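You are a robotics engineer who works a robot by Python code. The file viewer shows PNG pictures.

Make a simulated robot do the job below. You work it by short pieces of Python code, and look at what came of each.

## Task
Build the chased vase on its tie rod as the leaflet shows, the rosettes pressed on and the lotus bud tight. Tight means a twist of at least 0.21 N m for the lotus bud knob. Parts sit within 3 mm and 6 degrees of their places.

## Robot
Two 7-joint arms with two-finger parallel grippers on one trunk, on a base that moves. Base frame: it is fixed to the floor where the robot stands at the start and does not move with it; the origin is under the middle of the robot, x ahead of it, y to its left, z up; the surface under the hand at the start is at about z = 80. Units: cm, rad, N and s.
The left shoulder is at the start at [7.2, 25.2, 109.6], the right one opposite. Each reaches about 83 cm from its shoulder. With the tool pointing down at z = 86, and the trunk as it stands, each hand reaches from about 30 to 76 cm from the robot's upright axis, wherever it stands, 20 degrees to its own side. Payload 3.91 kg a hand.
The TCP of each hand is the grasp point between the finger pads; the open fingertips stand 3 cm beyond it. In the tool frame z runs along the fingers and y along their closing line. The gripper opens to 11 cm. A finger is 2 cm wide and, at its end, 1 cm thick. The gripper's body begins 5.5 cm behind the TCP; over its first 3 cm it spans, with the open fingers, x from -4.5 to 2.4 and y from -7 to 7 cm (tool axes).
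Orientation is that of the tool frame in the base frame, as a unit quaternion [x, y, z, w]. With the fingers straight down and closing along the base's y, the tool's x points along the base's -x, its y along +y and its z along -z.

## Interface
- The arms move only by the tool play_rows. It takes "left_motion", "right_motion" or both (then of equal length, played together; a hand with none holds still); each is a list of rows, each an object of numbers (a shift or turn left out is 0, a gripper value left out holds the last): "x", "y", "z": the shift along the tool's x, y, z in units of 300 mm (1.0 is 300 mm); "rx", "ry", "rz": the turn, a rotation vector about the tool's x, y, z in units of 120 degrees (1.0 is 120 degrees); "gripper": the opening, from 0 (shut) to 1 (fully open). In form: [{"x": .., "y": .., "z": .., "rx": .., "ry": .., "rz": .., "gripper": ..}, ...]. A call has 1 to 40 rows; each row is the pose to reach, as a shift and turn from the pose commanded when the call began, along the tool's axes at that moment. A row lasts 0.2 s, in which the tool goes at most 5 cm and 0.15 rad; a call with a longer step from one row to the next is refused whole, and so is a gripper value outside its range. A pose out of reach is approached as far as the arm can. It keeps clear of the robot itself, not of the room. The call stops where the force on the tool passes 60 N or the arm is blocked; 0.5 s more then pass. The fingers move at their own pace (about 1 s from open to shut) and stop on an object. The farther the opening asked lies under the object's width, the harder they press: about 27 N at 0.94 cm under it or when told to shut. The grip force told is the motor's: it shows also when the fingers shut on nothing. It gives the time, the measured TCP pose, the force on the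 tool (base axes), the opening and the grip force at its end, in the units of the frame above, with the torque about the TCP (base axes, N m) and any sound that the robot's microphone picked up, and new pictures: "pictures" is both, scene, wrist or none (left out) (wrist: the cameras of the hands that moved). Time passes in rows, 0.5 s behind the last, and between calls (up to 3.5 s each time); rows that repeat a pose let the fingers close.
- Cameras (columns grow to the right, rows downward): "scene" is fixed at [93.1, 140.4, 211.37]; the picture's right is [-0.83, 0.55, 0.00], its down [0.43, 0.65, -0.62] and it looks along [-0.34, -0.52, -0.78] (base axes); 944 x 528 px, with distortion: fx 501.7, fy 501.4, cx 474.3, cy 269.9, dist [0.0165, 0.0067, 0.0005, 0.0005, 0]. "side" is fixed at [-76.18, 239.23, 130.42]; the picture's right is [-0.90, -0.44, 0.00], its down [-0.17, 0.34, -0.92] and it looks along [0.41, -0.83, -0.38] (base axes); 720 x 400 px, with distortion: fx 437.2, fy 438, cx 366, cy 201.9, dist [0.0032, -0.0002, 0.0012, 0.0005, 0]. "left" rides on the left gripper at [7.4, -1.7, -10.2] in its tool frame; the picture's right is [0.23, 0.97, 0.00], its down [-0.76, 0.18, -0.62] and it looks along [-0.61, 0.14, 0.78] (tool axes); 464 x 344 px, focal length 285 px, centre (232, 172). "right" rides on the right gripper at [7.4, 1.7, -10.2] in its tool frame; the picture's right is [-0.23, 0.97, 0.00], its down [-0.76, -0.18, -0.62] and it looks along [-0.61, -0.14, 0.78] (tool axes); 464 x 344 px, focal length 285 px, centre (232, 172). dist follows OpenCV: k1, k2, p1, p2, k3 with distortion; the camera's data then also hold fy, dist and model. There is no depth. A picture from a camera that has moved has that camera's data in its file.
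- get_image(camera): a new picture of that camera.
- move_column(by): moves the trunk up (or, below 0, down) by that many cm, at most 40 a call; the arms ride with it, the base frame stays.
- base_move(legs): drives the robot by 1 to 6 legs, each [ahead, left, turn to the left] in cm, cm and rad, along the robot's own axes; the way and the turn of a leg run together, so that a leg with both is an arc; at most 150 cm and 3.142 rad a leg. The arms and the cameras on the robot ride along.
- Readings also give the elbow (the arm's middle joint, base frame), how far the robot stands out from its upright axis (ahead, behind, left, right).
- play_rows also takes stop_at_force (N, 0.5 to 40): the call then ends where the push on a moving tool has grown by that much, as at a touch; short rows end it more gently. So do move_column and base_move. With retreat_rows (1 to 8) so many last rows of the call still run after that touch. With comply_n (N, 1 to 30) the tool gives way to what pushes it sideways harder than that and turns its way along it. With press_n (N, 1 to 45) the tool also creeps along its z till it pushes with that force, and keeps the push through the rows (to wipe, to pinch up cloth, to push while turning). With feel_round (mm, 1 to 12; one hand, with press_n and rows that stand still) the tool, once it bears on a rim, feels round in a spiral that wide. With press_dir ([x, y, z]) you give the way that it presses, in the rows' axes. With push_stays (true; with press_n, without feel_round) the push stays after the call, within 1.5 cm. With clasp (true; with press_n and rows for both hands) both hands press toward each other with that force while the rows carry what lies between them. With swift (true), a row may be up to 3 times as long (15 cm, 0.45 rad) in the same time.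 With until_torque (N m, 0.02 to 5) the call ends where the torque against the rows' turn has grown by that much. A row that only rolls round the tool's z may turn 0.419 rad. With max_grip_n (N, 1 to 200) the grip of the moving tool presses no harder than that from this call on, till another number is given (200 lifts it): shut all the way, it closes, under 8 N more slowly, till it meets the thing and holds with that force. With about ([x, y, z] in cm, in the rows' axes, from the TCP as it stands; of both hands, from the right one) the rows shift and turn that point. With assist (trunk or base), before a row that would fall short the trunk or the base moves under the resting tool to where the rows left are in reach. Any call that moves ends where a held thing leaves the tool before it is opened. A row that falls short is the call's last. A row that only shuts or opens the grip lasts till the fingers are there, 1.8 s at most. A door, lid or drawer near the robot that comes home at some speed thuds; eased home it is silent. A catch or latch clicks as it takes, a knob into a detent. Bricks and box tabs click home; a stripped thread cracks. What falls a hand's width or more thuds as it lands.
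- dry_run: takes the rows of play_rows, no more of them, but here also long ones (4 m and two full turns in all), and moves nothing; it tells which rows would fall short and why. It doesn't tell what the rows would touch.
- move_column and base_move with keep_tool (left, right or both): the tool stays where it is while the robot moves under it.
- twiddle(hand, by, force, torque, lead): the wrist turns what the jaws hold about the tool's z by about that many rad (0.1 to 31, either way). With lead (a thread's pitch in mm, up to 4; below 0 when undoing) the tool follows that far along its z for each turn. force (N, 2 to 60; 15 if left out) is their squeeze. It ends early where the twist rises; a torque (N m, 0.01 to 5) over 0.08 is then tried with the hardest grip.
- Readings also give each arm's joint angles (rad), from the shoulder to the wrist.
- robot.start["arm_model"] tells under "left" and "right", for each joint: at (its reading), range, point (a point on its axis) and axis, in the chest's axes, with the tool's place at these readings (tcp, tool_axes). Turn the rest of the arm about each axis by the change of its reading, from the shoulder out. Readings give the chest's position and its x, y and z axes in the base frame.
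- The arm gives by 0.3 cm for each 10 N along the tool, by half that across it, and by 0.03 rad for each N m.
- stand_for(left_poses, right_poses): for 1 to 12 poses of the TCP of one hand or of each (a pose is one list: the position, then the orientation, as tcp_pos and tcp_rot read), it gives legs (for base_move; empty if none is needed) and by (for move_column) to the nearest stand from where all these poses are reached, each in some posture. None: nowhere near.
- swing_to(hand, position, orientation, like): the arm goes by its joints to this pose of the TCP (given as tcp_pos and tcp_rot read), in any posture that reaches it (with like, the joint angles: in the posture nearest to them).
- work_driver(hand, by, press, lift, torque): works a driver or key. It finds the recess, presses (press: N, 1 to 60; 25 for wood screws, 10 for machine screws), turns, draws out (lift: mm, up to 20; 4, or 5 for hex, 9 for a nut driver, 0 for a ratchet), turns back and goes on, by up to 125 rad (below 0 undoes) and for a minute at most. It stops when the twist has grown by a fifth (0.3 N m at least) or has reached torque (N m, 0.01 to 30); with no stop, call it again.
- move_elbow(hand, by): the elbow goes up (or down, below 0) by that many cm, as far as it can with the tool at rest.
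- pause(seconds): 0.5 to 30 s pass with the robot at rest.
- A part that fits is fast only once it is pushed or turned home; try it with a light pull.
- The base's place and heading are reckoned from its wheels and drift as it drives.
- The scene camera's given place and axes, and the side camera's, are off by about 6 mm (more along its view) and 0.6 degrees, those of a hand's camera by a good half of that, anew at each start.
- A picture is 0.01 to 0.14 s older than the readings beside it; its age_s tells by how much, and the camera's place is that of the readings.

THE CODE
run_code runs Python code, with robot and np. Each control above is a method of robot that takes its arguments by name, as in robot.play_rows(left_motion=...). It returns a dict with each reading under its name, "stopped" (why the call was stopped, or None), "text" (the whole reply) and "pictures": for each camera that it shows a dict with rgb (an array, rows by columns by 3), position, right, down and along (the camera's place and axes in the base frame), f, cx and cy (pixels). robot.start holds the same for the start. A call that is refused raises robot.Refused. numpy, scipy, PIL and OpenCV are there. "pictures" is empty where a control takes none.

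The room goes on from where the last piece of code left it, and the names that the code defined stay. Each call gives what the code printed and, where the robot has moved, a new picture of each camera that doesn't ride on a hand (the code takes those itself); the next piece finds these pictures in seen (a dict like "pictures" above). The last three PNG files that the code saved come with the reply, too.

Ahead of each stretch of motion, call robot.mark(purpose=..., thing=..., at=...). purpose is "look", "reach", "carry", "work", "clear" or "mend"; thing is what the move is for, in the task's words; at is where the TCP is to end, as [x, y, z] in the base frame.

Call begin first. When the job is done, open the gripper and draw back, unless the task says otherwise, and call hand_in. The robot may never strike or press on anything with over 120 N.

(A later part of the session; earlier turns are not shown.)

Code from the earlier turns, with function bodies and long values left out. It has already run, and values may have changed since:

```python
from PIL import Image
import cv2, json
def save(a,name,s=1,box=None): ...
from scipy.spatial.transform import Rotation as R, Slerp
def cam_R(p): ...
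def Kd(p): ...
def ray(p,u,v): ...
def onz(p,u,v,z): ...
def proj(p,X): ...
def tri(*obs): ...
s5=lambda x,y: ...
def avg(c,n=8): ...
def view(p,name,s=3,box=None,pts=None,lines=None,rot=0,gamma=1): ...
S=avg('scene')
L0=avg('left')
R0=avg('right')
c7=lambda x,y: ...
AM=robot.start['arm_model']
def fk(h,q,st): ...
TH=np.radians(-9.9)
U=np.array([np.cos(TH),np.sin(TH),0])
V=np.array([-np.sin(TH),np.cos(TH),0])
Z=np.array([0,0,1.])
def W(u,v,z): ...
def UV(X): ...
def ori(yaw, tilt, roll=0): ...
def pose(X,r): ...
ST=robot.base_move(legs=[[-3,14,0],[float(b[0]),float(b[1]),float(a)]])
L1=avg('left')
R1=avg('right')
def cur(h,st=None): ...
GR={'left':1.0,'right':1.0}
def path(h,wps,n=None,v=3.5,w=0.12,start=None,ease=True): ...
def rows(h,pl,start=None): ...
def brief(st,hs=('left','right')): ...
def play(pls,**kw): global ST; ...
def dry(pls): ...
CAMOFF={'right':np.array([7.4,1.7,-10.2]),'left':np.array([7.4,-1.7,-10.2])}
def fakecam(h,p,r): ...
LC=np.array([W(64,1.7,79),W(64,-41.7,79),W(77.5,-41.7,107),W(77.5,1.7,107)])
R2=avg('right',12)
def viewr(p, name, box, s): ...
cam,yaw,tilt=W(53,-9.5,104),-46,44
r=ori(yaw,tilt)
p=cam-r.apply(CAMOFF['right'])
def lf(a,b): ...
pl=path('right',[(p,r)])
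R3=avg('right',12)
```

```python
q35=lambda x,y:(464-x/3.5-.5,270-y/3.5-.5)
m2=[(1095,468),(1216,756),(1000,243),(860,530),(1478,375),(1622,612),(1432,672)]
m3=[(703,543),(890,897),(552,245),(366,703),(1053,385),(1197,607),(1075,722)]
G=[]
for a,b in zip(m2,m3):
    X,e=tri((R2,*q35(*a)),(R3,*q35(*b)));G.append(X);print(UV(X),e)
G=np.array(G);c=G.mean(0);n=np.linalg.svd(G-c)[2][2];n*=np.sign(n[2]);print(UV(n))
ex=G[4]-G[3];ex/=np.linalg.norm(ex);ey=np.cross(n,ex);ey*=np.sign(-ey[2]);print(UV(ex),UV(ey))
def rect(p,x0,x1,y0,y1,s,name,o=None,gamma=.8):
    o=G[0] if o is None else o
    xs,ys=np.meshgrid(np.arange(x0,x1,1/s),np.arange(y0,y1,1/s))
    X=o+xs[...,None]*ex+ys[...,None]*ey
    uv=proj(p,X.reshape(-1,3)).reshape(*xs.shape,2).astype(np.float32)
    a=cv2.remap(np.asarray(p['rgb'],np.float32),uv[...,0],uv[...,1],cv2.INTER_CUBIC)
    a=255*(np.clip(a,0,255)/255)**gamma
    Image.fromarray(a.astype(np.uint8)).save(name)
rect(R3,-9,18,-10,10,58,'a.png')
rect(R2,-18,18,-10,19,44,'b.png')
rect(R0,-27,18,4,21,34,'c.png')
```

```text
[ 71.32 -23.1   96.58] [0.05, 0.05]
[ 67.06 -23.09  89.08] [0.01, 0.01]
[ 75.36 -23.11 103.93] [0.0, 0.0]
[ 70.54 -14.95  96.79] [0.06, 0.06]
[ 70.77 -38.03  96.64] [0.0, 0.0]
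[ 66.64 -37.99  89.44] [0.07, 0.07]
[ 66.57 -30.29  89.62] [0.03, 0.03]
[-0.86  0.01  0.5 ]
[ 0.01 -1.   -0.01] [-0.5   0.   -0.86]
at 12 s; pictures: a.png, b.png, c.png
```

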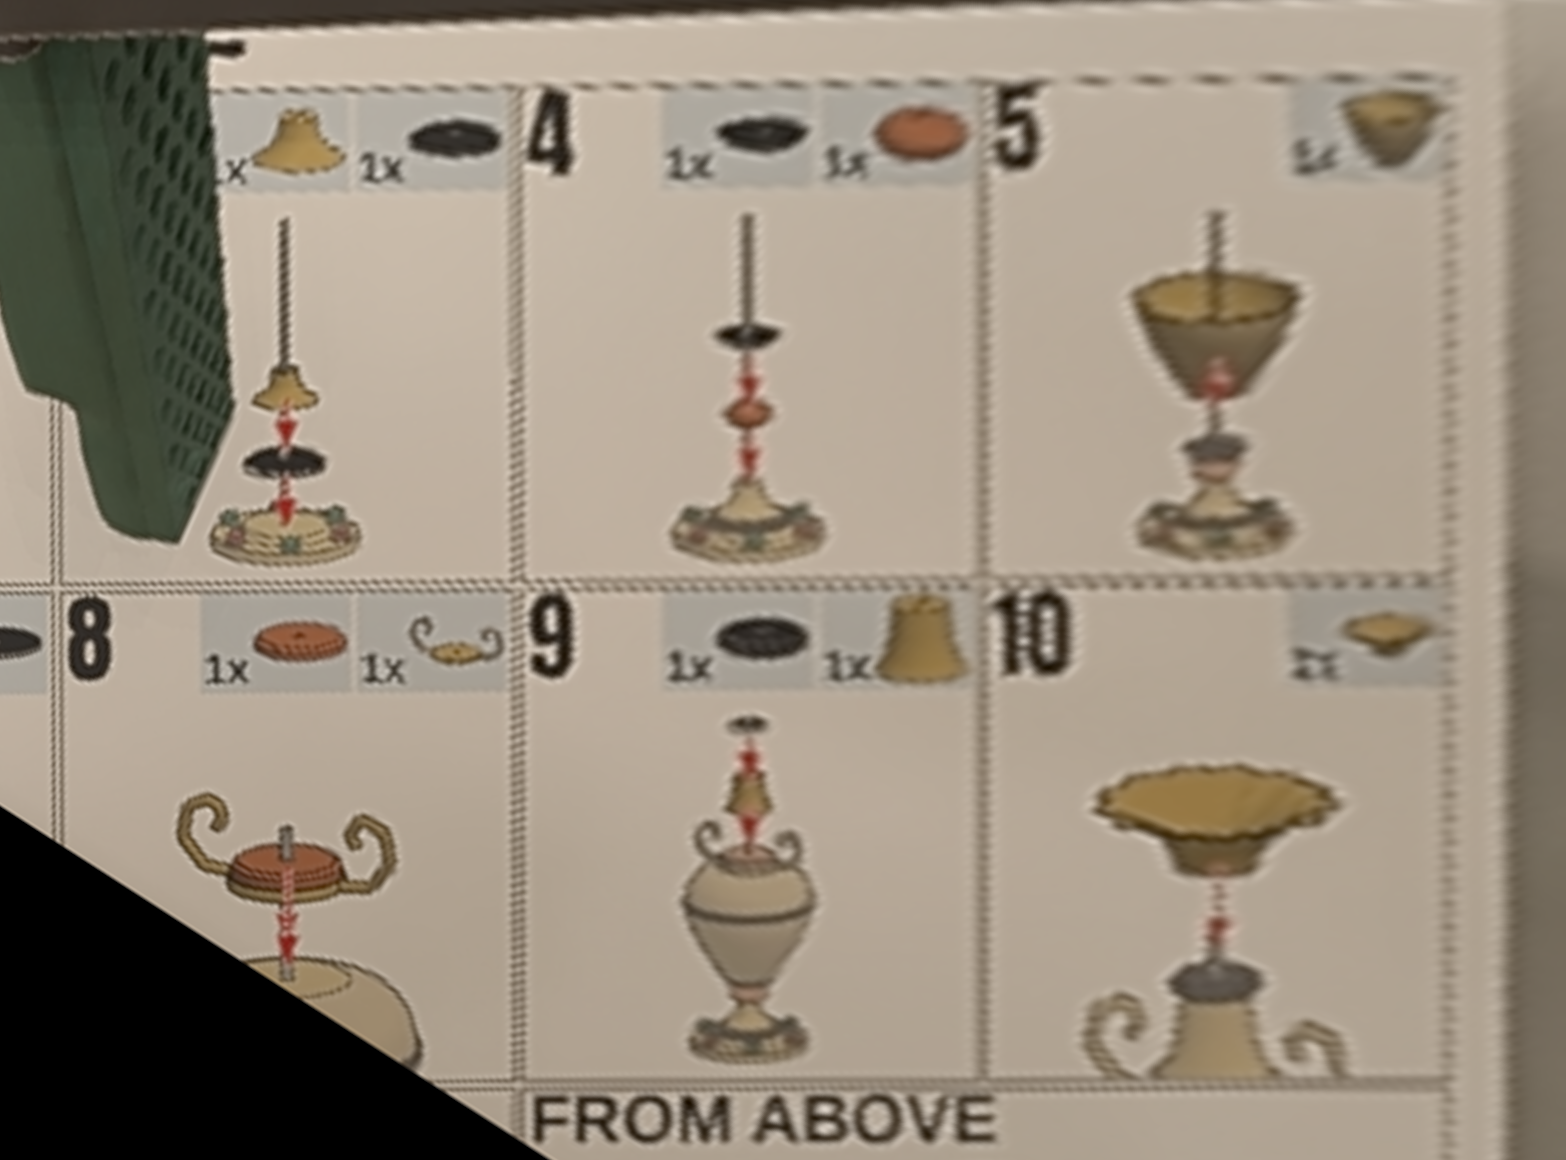

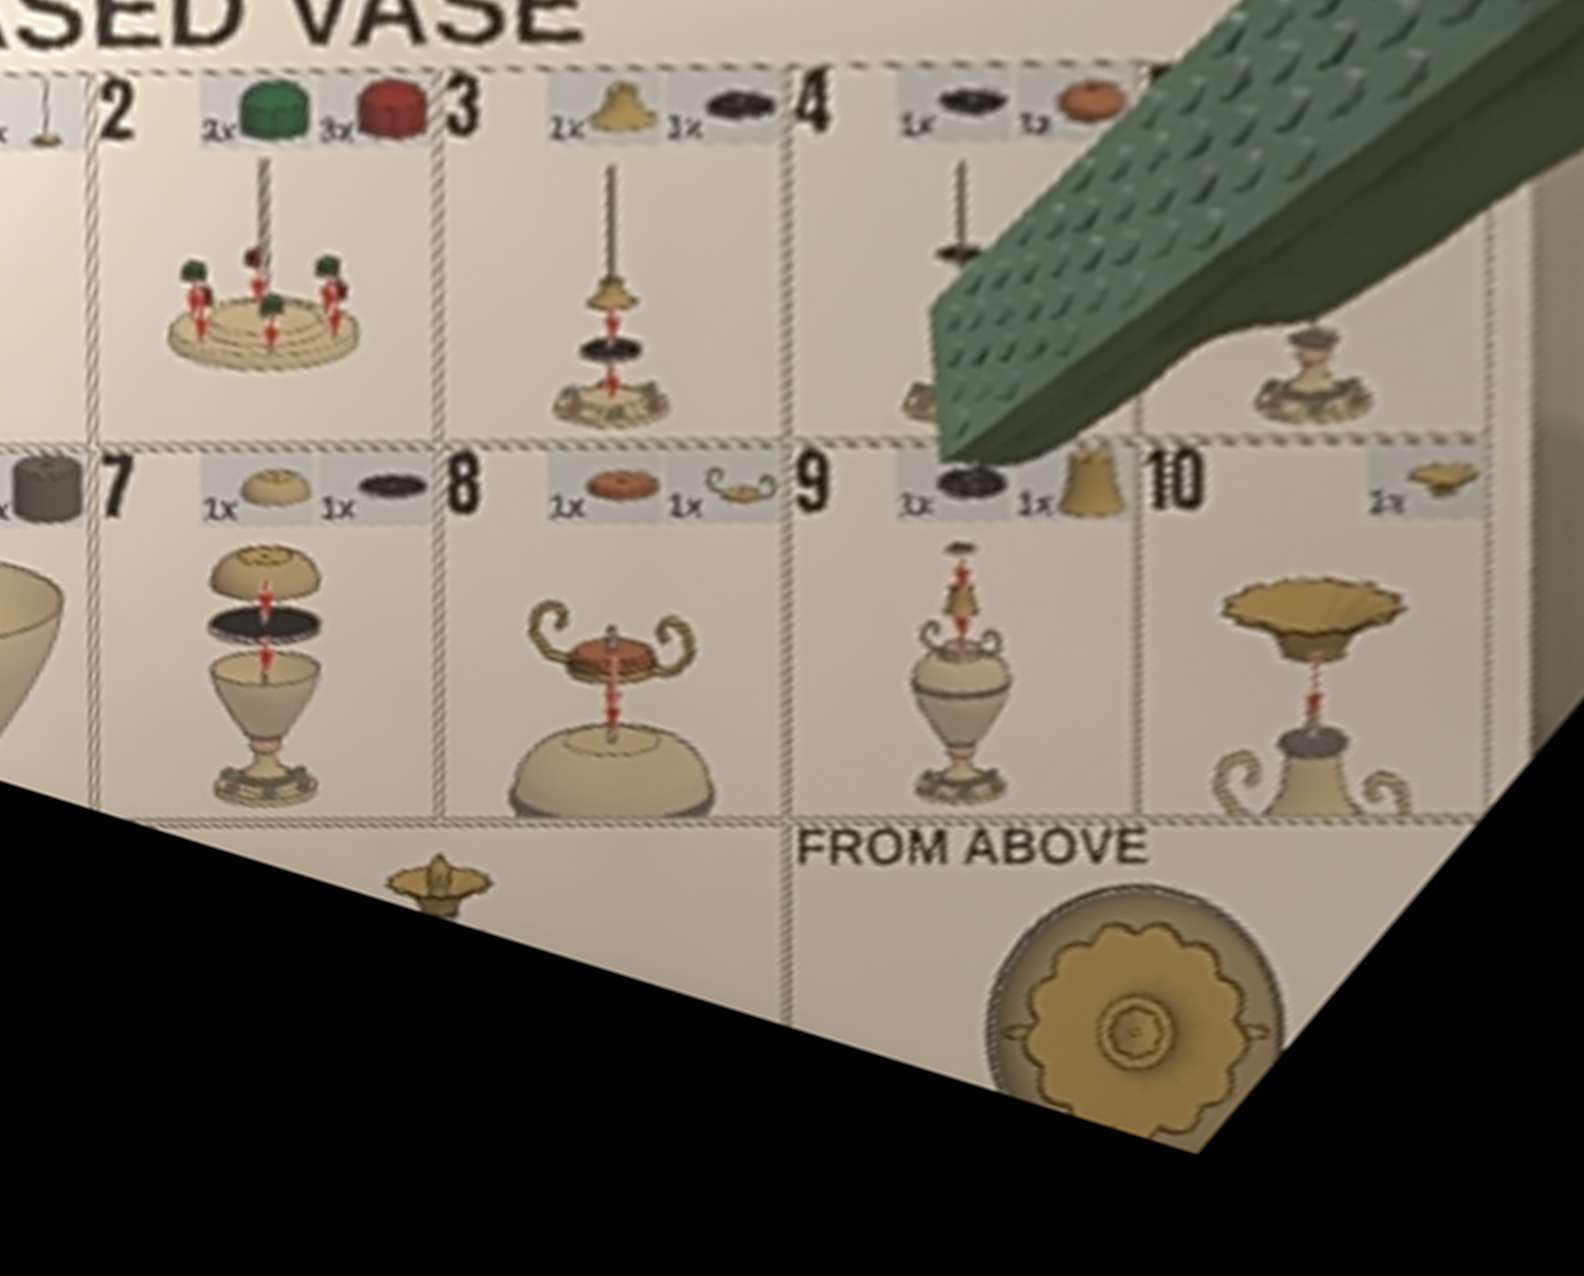

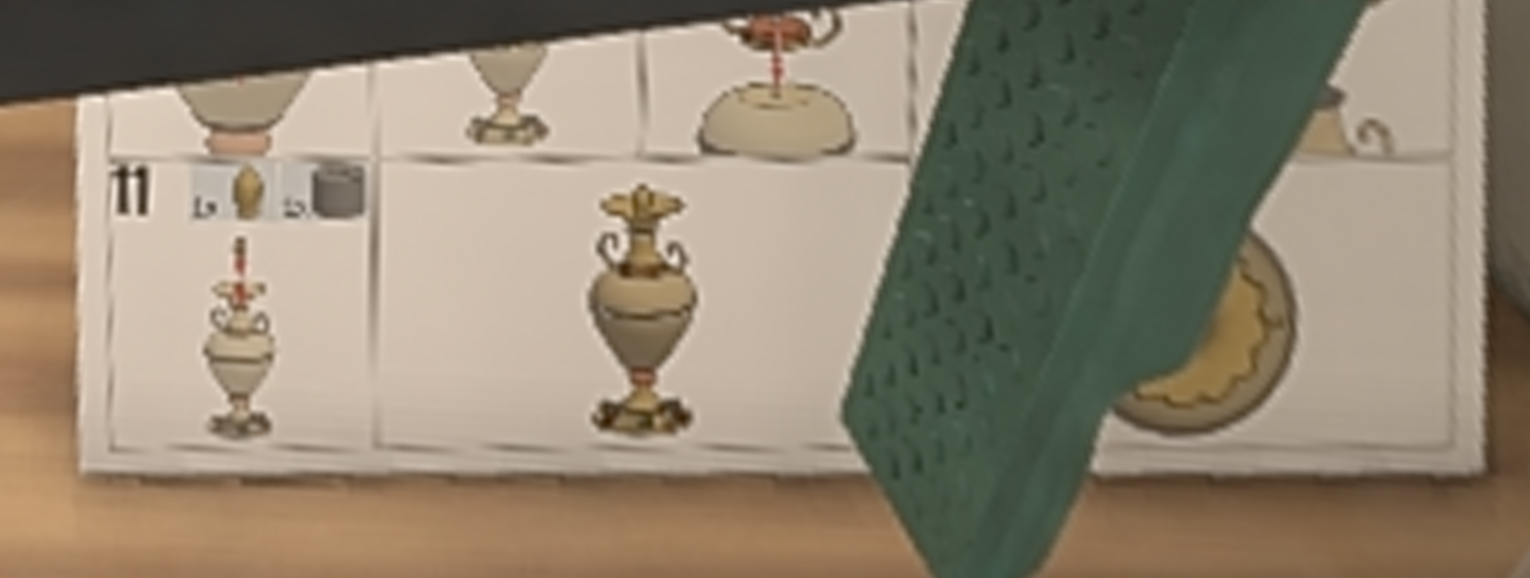

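```python
from scipy.optimize import least_squares
rod0=onz(R0,193/2,152/2,80.8);print(UV(rod0))
for x,y in [(141,46),(250,77),(294,174),(241,235),(152,211),(94,121)]:
    X=UV(onz(R0,x/2-.25,y/2-.25,80.3));d=X-UV(rod0);print(X,np.hypot(d[0],d[1]).round(2),np.degrees(np.arctan2(d[1],d[0])).round(1))
q3=lambda x,y:(464-x/3-.5,344-y/3-.5)
h2=lambda x,y:(x/2-.25,y/2-.25)
print('L1/R1 bigblk',tri((L1,*q3(870,470)),(R1,*q3(140,663))))
print('L1/R1 neck',tri((L1,*q3(1369,638)),(R1,*q3(633,685))))
print('L1/R1 wash',tri((L1,*q3(1381,824)),(R1,*q3(691,869))))
print('L1/R1 red',tri((L1,*q3(988,640)),(R1,*q3(288,829))))
print('L0/R0 wash',tri((L0,*h2(292,295)),(R0,*h2(763,169))))
print('L0/R0 handle',tri((L0,*h2(376,415)),(R0,*h2(858,292))))
print('L0/L1 dome',tri((L0,*h2(594,378)),(L1,*q3(816,733))))
print('L0/L1 dish',tri((L0,*h2(421,269)),(L1,*q3(1172,910))))
print('R0/R1 wash',tri((R0,*h2(763,169)),(R1,*q3(691,869))))
def jac(h,q,st):
    m=AM[h];T=np.eye(4);ax=[];pt=[]
    for i in range(7):
        a=np.array(m['axis'][i]);a/=np.linalg.norm(a);p=np.array(m['point'][i])
        ax.append(T[:3,:3]@a);pt.append((T@np.r_[p,1])[:3])
        K=np.array([[0,-a[2],a[1]],[a[2],0,-a[0]],[-a[1],a[0],0]]);t=q[i]-m['at'][i]
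        Ri=np.eye(3)+np.sin(t)*K+(1-np.cos(t))*K@K;Ti=np.eye(4);Ti[:3,:3]=Ri;Ti[:3,3]=p-Ri@p;T=T@Ti
    C=np.array(st['chest axes']).T;c=np.array(st['chest position'])
    tcp=C@(T@np.r_[m['tcp'],1])[:3]+c;Rt=C@T[:3,:3]@np.array(m['tool_axes']).T
    ax=np.array(ax)@C.T;pt=np.array(pt)@C.T+c
    return np.vstack([np.cross(ax,tcp-pt).T/100,ax.T]),tcp,Rt,pt
def track(h,q,pl,st):
    q=np.array(q,float);out=[];rg=np.array(AM[h]['range'])
    for p,r,g in pl:
        for it in range(40):
            J,t,Rt,pt=jac(h,q,st)
            e=np.r_[(p-t)/100,R.from_matrix(r.as_matrix()@Rt.T).as_rotvec()]
            if np.abs(e).max()<3e-4:break
            free=np.ones(7)
            for _ in range(3):
                Jf=J*free;dq=Jf.T@np.linalg.solve(Jf@Jf.T+1e-5*np.eye(6),e)
                bad=((q<=rg[:,0]+.02)&(dq<0))|((q>=rg[:,1]-.02)&(dq>0))
                if not bad.any():break
                free[bad]=0
            dq*=min(1,.06/np.abs(dq).max());q=np.clip(q+dq,rg[:,0]+.019,rg[:,1]-.019)
        out.append((q.copy(),np.linalg.norm(e[:3])*100,np.linalg.norm(e[3:])))
    return out
q0=robot.start['right_joint angles'];pa=(np.array([50.56,8.48,110.22]),R.from_quat([0.063,0.998,0,0]))
o=track('right',q0,path('right',[(np.array([53.62,-19.8,103.41]),ori(-17,47))],start=pa),ST);print(o[-1],'real [2.222,1.484,-1.44,2.342,-2.089,1.325,-2.068]')
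o=track('right',[2.222,1.484,-1.44,2.342,-2.089,1.325,-2.068],path('right',[cur('right')],start=(np.array([53.62,-19.8,103.41]),ori(-17,47))),ST);print(o[-1],ST['right_joint angles'])
S3=avg('scene')
def boxl(p,r,x,y,z):
    c=lambda i,j,k:p+r.apply([x[i],y[j],z[k]])
    return [[c(0,0,k),c(1,0,k),c(1,1,k),c(0,1,k),c(0,0,k)] for k in(0,1)]+[[c(i,j,0),c(i,j,1)] for i in(0,1) for j in(0,1)]
p,r=cur('right')
view(S3,'a.png',12,(275,45,385,145),pts=[p,p+r.apply(CAMOFF['right']),p+r.apply([0,0,-19]),p+r.apply([0,0,-13.5])],lines=boxl(p,r,(-4.5,2.4),(-7,7),(-5.5,-8.5)))
p,r=cur('right',robot.start)
view(S,'b.png',12,(305,25,395,130),pts=[p,p+r.apply(CAMOFF['right']),p+r.apply([0,0,-19]),p+r.apply([0,0,-13.5])],lines=boxl(p,r,(-4.5,2.4),(-7,7),(-5.5,-8.5)))
```

```text
[ 48.69 -23.24  80.8 ]
[ 42.   -24.41  80.3 ] 6.79 -170.1
[ 44.2  -18.06  80.3 ] 6.86 130.9
[ 50.82 -16.79  80.3 ] 6.8 71.7
[ 55.42 -22.09  80.3 ] 6.83 9.7
[ 53.04 -28.2   80.3 ] 6.59 -48.7
[ 46.33 -29.51  80.3 ] 6.69 -110.6
L1/R1 bigblk (array([72.4 , 29.41, 82.71]), [0.01, 0.01])
L1/R1 neck (array([60.8 ,  7.38, 86.44]), [0.04, 0.04])
L1/R1 wash (array([53.6 ,  7.33, 82.63]), [0.05, 0.05])
L1/R1 red (array([61.78, 23.44, 81.89]), [0.01, 0.01])
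L0/R0 wash (array([53.62,  6.95, 82.18]), [0.0, 0.0])
L0/R0 handle (array([66.22, 15.45, 81.84]), [0.03, 0.03])
L0/L1 dome (array([54.14, 32.7 , 85.29]), [0.01, 0.01])
L0/L1 dish (array([49.34, 16.8 , 81.31]), [0.02, 0.02])
R0/R1 wash (array([53.95,  7.23, 81.53]), [0.0, 0.0])
(array([ 2.  ,  1.48, -1.23,  2.35, -2.11,  1.34, -2.07]), np.float64(8.758479317324036e-06), np.float64(2.856583707942045e-07)) real [2.222,1.484,-1.44,2.342,-2.089,1.325,-2.068]
(array([ 2.18,  1.31, -1.49,  2.02, -2.23,  1.55, -1.79]), np.float64(0.0073561123539062885), np.float64(0.0001388478537345249)) [2.159, 1.311, -1.471, 2.021, -2.239, 1.552, -1.791]
at 12 s; pictures: a.png, b.png
```

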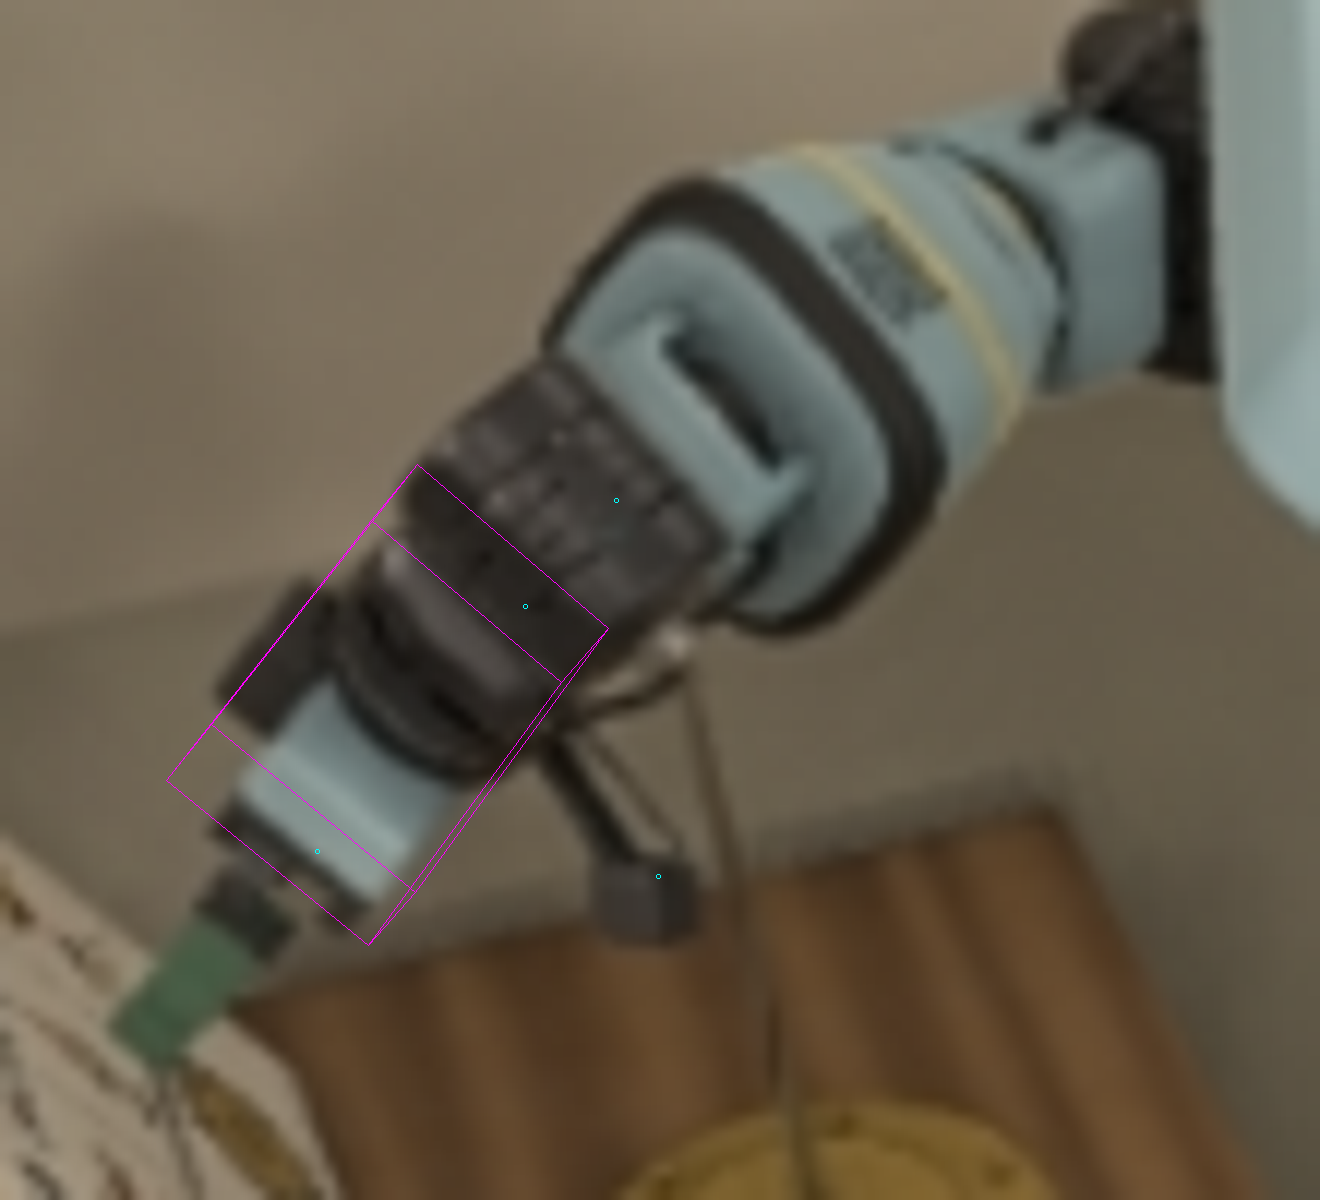

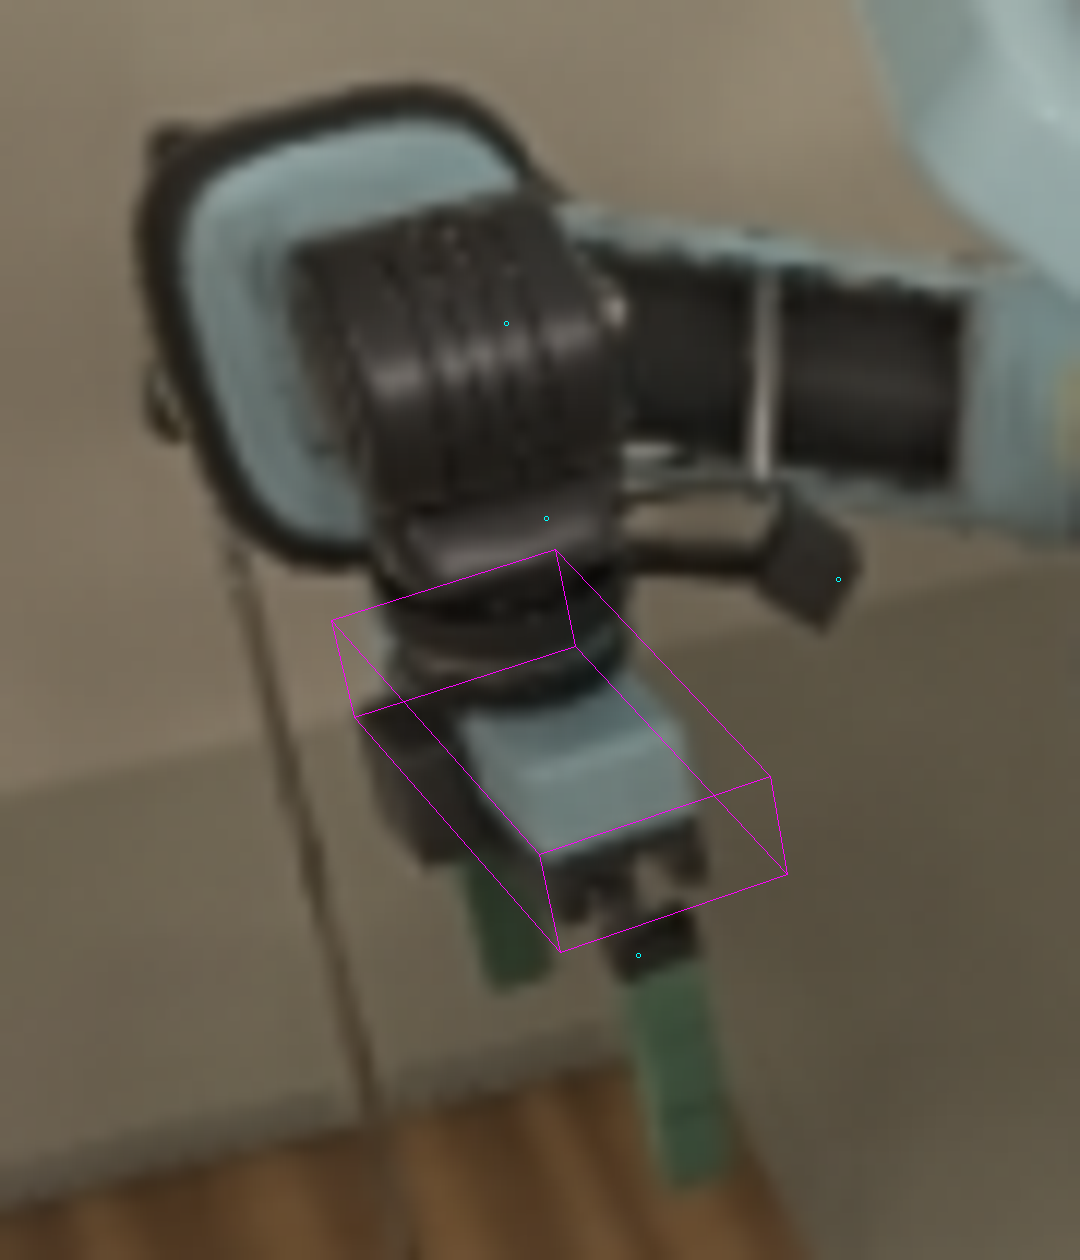

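```python
def oriU(h,t,roll=0): return ori(h-9.9,t,roll)
def standst(u,v,hd,dz=0):
    a=np.radians(hd)+TH;Rz=R.from_euler('z',a).as_matrix()
    return {'chest position':W(u,v,0)+Rz@np.array([5.35,-0.08,110.66+dz]),'chest axes':(Rz@np.array([[0.8655,0,-0.5009],[0,1,0],[0.5009,0,0.8655]]).T).T}
ROD=W(48.7,-23.0,0);RODTOP=118.5;ZT=80.0
OBS={ # name:(u,v,r,ztop)
 'bowl':(85.5,42,8.5,92),'bigblk':(66.3,41.5,8.7,83),'dome':(47.7,41.6,8.3,86.3),'dish':(45.8,25.2,7,85.5),'neck':(58.7,17.7,2.7,86),
 'wash':(51.8,16.4,2.2,81.8),'bud':(40.5,14,1.6,86),'cudome':(67.5,18.5,3.3,82.3),'cyl':(75.5,18.3,1.9,85),'saucer':(83,18,3,82.3),'bead':(90.5,19,2.3,83.5),
 'spacer':(93,22,1,82.3),'blkdome':(78,27.3,4,82.3),'handle':(62.6,26.7,3.6,81.4),'h1':(57,26.7,1.8,85.7),'h2':(68.3,26.7,1.8,85.7),'bell':(88,29,3.2,85)}
def handpts(h,p,r,w=11):
    L=[]
    for y in np.linspace(-6,6,9):
        for x in(-1.4,1.4):
            for z in(-6.5,-8.5):L.append((x,y,z,1.0,'rail'))
    for y in(-2,0,2):
        for z in(-7.2,-9,-10.5):L.append((-3.6,y,z,.95,'motor'))
    for s in(-1,1):
        for z in(-4.5,-3,-1.5,0):L.append((0,s*(w/2+.9),z,1.0,'finger'))
    c=CAMOFF[h];L.append((7.8,c[1],-10.8,1.7,'cam'));L.append((5,c[1]*.6,-11.8,.9,'brk'));L.append((5.5,c[1]*.6,-13.5,.7,'cable'))
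    for z in(-12,-14.5,-17,-19):L.append((0,0,z,3.6 if z>-16 else 4.4,'wrist'))
    return p+r.apply(np.array([l[:3] for l in L])),np.array([l[3] for l in L]),[l[4] for l in L]
def armpts(h,q,st,w=11):
    J,t,Rt,pt=jac(h,q,st)
    X,rd,nm=handpts(h,t,R.from_matrix(Rt),w)
    sh,el,f0,wr=pt[1],pt[3],pt[4],pt[5];d=(wr-f0)/np.linalg.norm(wr-f0)
    A=[sh+(el-sh)*s for s in(.3,.55,.8)]+[el,f0,f0+d*5,wr-d*10,wr-d*4]
    return np.vstack([X,A]),np.r_[rd,5.5,5.5,5.5,7,6.5,6.5,6.5,4.4],nm+['upper']*3+['elbow','fore','fore','fore','wrist']
def clear(X,rd,nm,skip=()):
    Q=np.c_[X@U,X@V,X[:,2]];out={}
    def put(k,d): i=np.argmin(d);out[k]=(round(float(d[i]),1),nm[i])
    def cyl(u,v,r,zt):
        a=np.hypot(Q[:,0]-u,Q[:,1]-v)-r;b=Q[:,2]-zt
        return np.where((a>0)&(b>0),np.hypot(a,b),np.maximum(a,b))-rd
    ru=UV(ROD);put('rod',cyl(ru[0],ru[1],.3,RODTOP))
    put('wall',Q[:,1]+44.5-rd);put('back',95.5-Q[:,0]-rd)
    put('table',np.where(Q[:,0]>30,Q[:,2]-81.5-rd,99))
    put('shelf',np.hypot(np.maximum(73-Q[:,0],0),np.maximum(128-Q[:,2],0))-rd)
    dl=np.maximum.reduce([-.86*(Q[:,0]-71.3)+.5*(Q[:,2]-96.6),Q[:,1]-1.8,Q[:,2]-107.5,Q[:,0]-80]);put('leaflet',dl-rd)
    for k,o in OBS.items():
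        if k not in skip: put(k,cyl(*o))
    return out
def check(h,pl,st=None,q=None,skip=(),thr=4,other=None,quiet=False):
    st=st or ST;q=q if q is not None else ST[h+'_joint angles'];tr=track(h,q,pl,st);res={}
    oh='left' if h=='right' else 'right'
    if other is None and oh+'_joint angles' in st: other=armpts(oh,st[oh+'_joint angles'],st)
    for i,((qq,e,er),(p,r,g)) in enumerate(zip(tr,pl)):
        X,rd,nm=armpts(h,qq,st,11*(g if g is not None else GR[h]));c=clear(X,rd,nm,skip)
        if other is not None:
            D=np.linalg.norm(X[:,None]-other[0][None],axis=2)-rd[:,None]-other[1][None];k=np.unravel_index(D.argmin(),D.shape);c['other']=(round(float(D.min()),1),nm[k[0]]+'/'+other[2][k[1]])
        for k,x in c.items():
            if k not in res or x[0]<res[k][0]:res[k]=x+(i,)
    rg=np.array(AM[h]['range']);qs=np.array([t[0] for t in tr]);mg=np.minimum(qs-rg[:,0],rg[:,1]-qs).min(0)
    if not quiet: print(h,'n',len(pl),'err %.2f %.3f'%(max(t[1] for t in tr),max(t[2] for t in tr)),'q',tr[-1][0],'margin %.2f j%d'%(mg.min(),mg.argmin()+1),'dq %.2f'%np.abs(np.diff(np.vstack([q,qs]),axis=0)).max(),'elb',UV(jac(h,tr[-1][0],st)[3][3]).round(0),{k:x for k,x in res.items() if x[0]<thr})
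    return tr[-1][0]
print(robot.stand_for(left_poses=[pose(W(93,22,84),oriU(-10,30,180)),pose(W(47,-22,121),oriU(-65,45,180)),pose(W(47,-22,84),oriU(-65,45,180))])['text'])
print(robot.stand_for(left_poses=[pose(W(93,22,84),oriU(-10,10,180))])['text'])
print(robot.stand_for(left_poses=[pose(W(93,22,84),oriU(-10,25,180))])['text'])
```

```text
legs: [[-7.5, -15.0, 0.0], [0.0, 0.0, -1.047]]
by: -10.0
legs: None
by: None
legs: [[-7.5, -15.0, 0.0], [0.0, 0.0, -1.047]]
by: -10.0
at 12 s; pictures: scene, side
```

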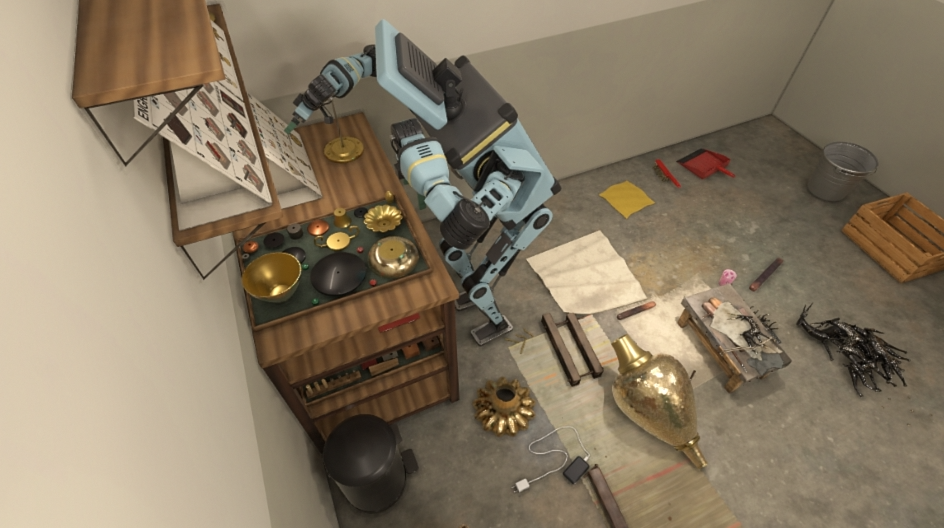

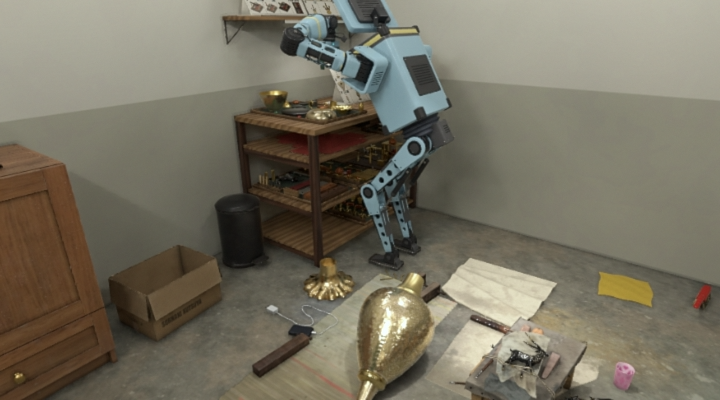

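```python
SA=(2.5,21,-47)
stA=standst(*SA)
def basepose(st=None):
    x,y,a=(st or ST)['robot x, y, heading'];return np.array([x,y,0.]),R.from_euler('z',a)
def to_now(p,r,S_):  # pose at stand S_ -> same robot-relative pose at present stand
    b,Rb=basepose();RA=R.from_euler('z',np.radians(S_[2])+TH);D=Rb*RA.inv()
    return b+D.apply(p-W(S_[0],S_[1],0)),D*r
def from_now(p,r,S_):
    b,Rb=basepose();RA=R.from_euler('z',np.radians(S_[2])+TH);D=RA*Rb.inv()
    return W(S_[0],S_[1],0)+D.apply(p-b),D*r
rP=oriU(-8,42);pP=W(8,-17,99)-rP.apply(CAMOFF['right'])
pn,rn=to_now(pP,rP,SA);print(UV(pP),UV(pn))
p,r=cur('right')
pl=path('right',[(W(56,-6,102),oriU(-5,42)),(pn,rn)])
qR=check('right',pl);print(dry({'right':pl}))
for s in np.linspace(0,1,6):
    S_=(6.3+s*(SA[0]-6.3),26.6+s*(SA[1]-26.6),2.6+s*(SA[2]-2.6));st=standst(*S_)
    print(np.round(S_,1),[{k:x for k,x in clear(*armpts(h,q,st)).items() if x[0]<7} for h,q in(('right',qR),('left',ST['left_joint angles']))])
stA['right_joint angles']=qR
pL=from_now(*cur('left'),SA);print(UV(pL[0]))
def tipgrasp(X,hd,tilt,roll=180,dx=0.3,dz=0):
    # X: point where the low fingertip corner is to be (height), part centre dx ahead of the corner
    r=oriU(hd,tilt,roll);sx=-1 if roll==180 else 1
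    fw=W(np.cos(np.radians(hd)),np.sin(np.radians(hd)),0)
    return np.array(X)-fw*dx-r.apply([sx*1.0,0,3])+dz*Z,r
ros={'r1':(49,16,-110),'r2':(57,33.7,-50),'r3':(57,49.5,-10),'g1':(75.7,34,-20),'g2':(75.7,49.5,0),'g3':(92,30,-20)}
studs={70:-100,130:-60,190:-25,250:15,310:-175,10:-140}
GR0=dict(GR);GR['left']=.35
qL=ST['left_joint angles'];s0=pL
first=True
for k,a in [('r2',130),('g1',70),('r3',10),('g2',190),('r1',250),('g3',310)]:
    u,v,hd=ros[k];p,r=tipgrasp(W(u,v,81),hd,30)
    w=[(p+8*Z,r),(p,r)]
    if first: w=[((s0[0]+p)/2+8*Z,s0[1]*R.from_euler('z',90,degrees=True))]+w;first=False
    print(k);qL=check('left',path('left',w,start=s0),stA,qL,thr=3.5);s0=(p,r)
    X=ROD+W(6.5*np.cos(np.radians(a)),6.5*np.sin(np.radians(a)),81.4);p2,r2=tipgrasp(X,studs[a],30)
    out=W(np.cos(np.radians(a)),np.sin(np.radians(a)),0)
    w=[(p+12*Z,r)]
    if a in(190,250):w+=[(W(38,-8,93),oriU(-25,30,180))]
    if a in(310,10):w+=[(W(59,-8,93),oriU(-125,30,180))]
    if a==250:w+=[(W(38,-25,91),oriU(0,30,180))]
    if a==310:w+=[(W(59,-23,91),oriU(-160,30,180))]
    w+=[(p2+4*Z,r2),(p2,r2)]
    print(a);qL=check('left',path('left',w,start=s0),stA,qL,thr=3.5)
    back=w[::-1][1:-1]
    qL=track('left',qL,path('left',back,start=(p2,r2)),stA)[-1][0];s0=back[-1]
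GR.update(GR0)
```

```text
[ 19.97 -20.4   96.37] [49.12 13.09 96.37]
right n 14 err 1.08 0.002 q [ 1.57  0.99 -0.97  2.49 -2.09  1.32 -2.43] margin 0.02 j4 dq 0.15 elb [ 34. -24. 101.] {'rod': (1.0, 'fore', 0)}
right hand would fall short: row 11, 12, 13, 14 (row 11: joint 4 at its end (1 is at the shoulder); short by 2.1 cm and 0.07 rad; the last pose is in reach with the trunk moved by 5.0 cm; with assist the robot looks for a place from which the rows are in reach)
[ 6.3 26.6  2.6] [{'rod': (6.4, 'fore')}, {}]
[ 5.5 25.5 -7.3] [{}, {}]
[  4.8  24.4 -17.2] [{'wall': (4.9, 'elbow')}, {}]
[  4.   23.2 -27.2] [{'wall': (3.0, 'elbow')}, {}]
[  3.3  22.1 -37.1] [{'wall': (2.9, 'elbow')}, {}]
[  2.5  21.  -47. ] [{'wall': (4.5, 'elbow')}, {}]
[ 36.62   8.19 110.76]
r2
left n 32 err 1.96 0.004 q [ 1.65  2.19 -1.72  2.44  1.1  -0.55 -2.73] margin 0.02 j4 dq 0.20 elb [ 36.  64. 117.] {'table': (1.6, 'finger', 31), 'bigblk': (0.3, 'finger', 31), 'dome': (0.4, 'finger', 31), 'dish': (3.2, 'finger', 30)}
130
left n 24 err 3.62 0.007 q [ 1.82  0.42 -1.5   1.78  0.84 -1.37 -1.97] margin 0.02 j7 dq 0.45 elb [ 54.  18. 101.] {'table': (2.0, 'finger', 23), 'bigblk': (1.6, 'finger', 0), 'dome': (1.1, 'finger', 0), 'dish': (3.2, 'finger', 0)}
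g1
left n 27 err 0.03 0.000 q [ 1.74  1.82 -1.58  1.93  1.13 -0.81 -2.33] margin 0.24 j4 dq 0.14 elb [ 47.  59. 111.] {'table': (1.6, 'finger', 26), 'bowl': (1.1, 'rail', 25), 'bigblk': (1.1, 'finger', 26), 'blkdome': (1.7, 'finger', 26), 'h2': (2.7, 'rail', 26)}
70
left n 25 err 0.55 0.024 q [ 2.2   0.58 -1.98  1.63  1.55 -0.69 -2.98] margin 0.02 j7 dq 0.48 elb [ 57.  22. 112.] {'table': (2.1, 'finger', 24), 'bowl': (1.1, 'rail', 0), 'bigblk': (2.1, 'finger', 0), 'blkdome': (2.8, 'finger', 0)}
r3
left n 30 err 2.94 0.004 q [ 0.27  2.38 -1.45  2.38  2.17  0.67 -2.98] margin 0.02 j2 dq 0.56 elb [ 48.  46. 131.] {'table': (1.6, 'finger', 29), 'bigblk': (2.5, 'finger', 29), 'dome': (-0.6, 'finger', 29)}
10
left n 28 err 26.71 0.589 q [-0.72  2.55  0.67  2.16  1.16 -0.29 -2.98] margin 0.02 j2 dq 2.07 elb [ 57.  24. 117.] {'table': (-3.2, 'finger', 27), 'bigblk': (3.2, 'finger', 0), 'dome': (-0.1, 'finger', 0)}
g2
left n 27 err 18.03 0.083 q [ 0.41  2.19 -1.08  1.83  0.43 -0.08 -0.96] margin 0.02 j2 dq 1.52 elb [ 49.  50. 127.] {'table': (1.6, 'finger', 26), 'leaflet': (1.7, 'rail', 2), 'bowl': (1.6, 'finger', 14), 'bigblk': (0.6, 'finger', 26)}
190
left n 31 err 8.09 0.014 q [ 1.95  0.03 -1.64  1.34 -2.22  1.55  1.74] margin 0.02 j6 dq 0.87 elb [ 47.   8. 105.] {'rod': (3.3, 'cam', 28), 'table': (2.0, 'finger', 30), 'bowl': (2.2, 'finger', 0), 'bigblk': (1.8, 'finger', 0)}
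r1
left n 17 err 4.03 0.007 q [ 0.38  0.6   0.35  2.39 -1.92  1.86 -0.63] margin 0.02 j6 dq 0.55 elb [39. 47. 83.] {'table': (-5.8, 'elbow', 16), 'bigblk': (2.2, 'elbow', 6), 'dome': (-8.5, 'elbow', 10), 'dish': (-1.6, 'elbow', 6), 'neck': (2.0, 'rail', 16), 'wash': (1.3, 'finger', 16), 'h1': (2.2, 'elbow', 5)}
250
left n 27 err 4.38 0.008 q [ 1.94 -0.38 -1.58  0.4  -2.18  1.62  1.89] margin 0.02 j2 dq 0.36 elb [ 35.   1. 105.] {'rod': (1.1, 'cam', 25), 'table': (-5.5, 'elbow', 0), 'bigblk': (1.9, 'elbow', 8), 'dome': (-9.0, 'elbow', 1), 'dish': (-0.6, 'finger', 0), 'neck': (3.0, 'finger', 0), 'wash': (2.8, 'finger', 0), 'h1': (1.1, 'elbow', 10)}
g3
left n 29 err 0.03 0.000 q [ 1.84  1.36 -1.54  1.13 -1.68  0.84  0.31] margin 0.11 j6 dq 0.16 elb [ 56.  48. 107.] {'back': (0.8, 'cam', 24), 'table': (1.6, 'finger', 28), 'bowl': (-3.8, 'rail', 28), 'bell': (-1.7, 'finger', 28)}
310
left n 30 err 7.24 0.180 q [ 2.   -0.05 -1.43  0.22 -1.22  1.66 -1.86] margin 0.19 j4 dq 0.37 elb [ 45.   6. 107.] {'rod': (0.8, 'cam', 29), 'back': (0.8, 'cam', 0), 'table': (3.1, 'finger', 0), 'leaflet': (1.5, 'finger', 15), 'bowl': (-2.5, 'rail', 0), 'bell': (-0.4, 'finger', 0)}
at 12 s; pictures: scene, side
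```

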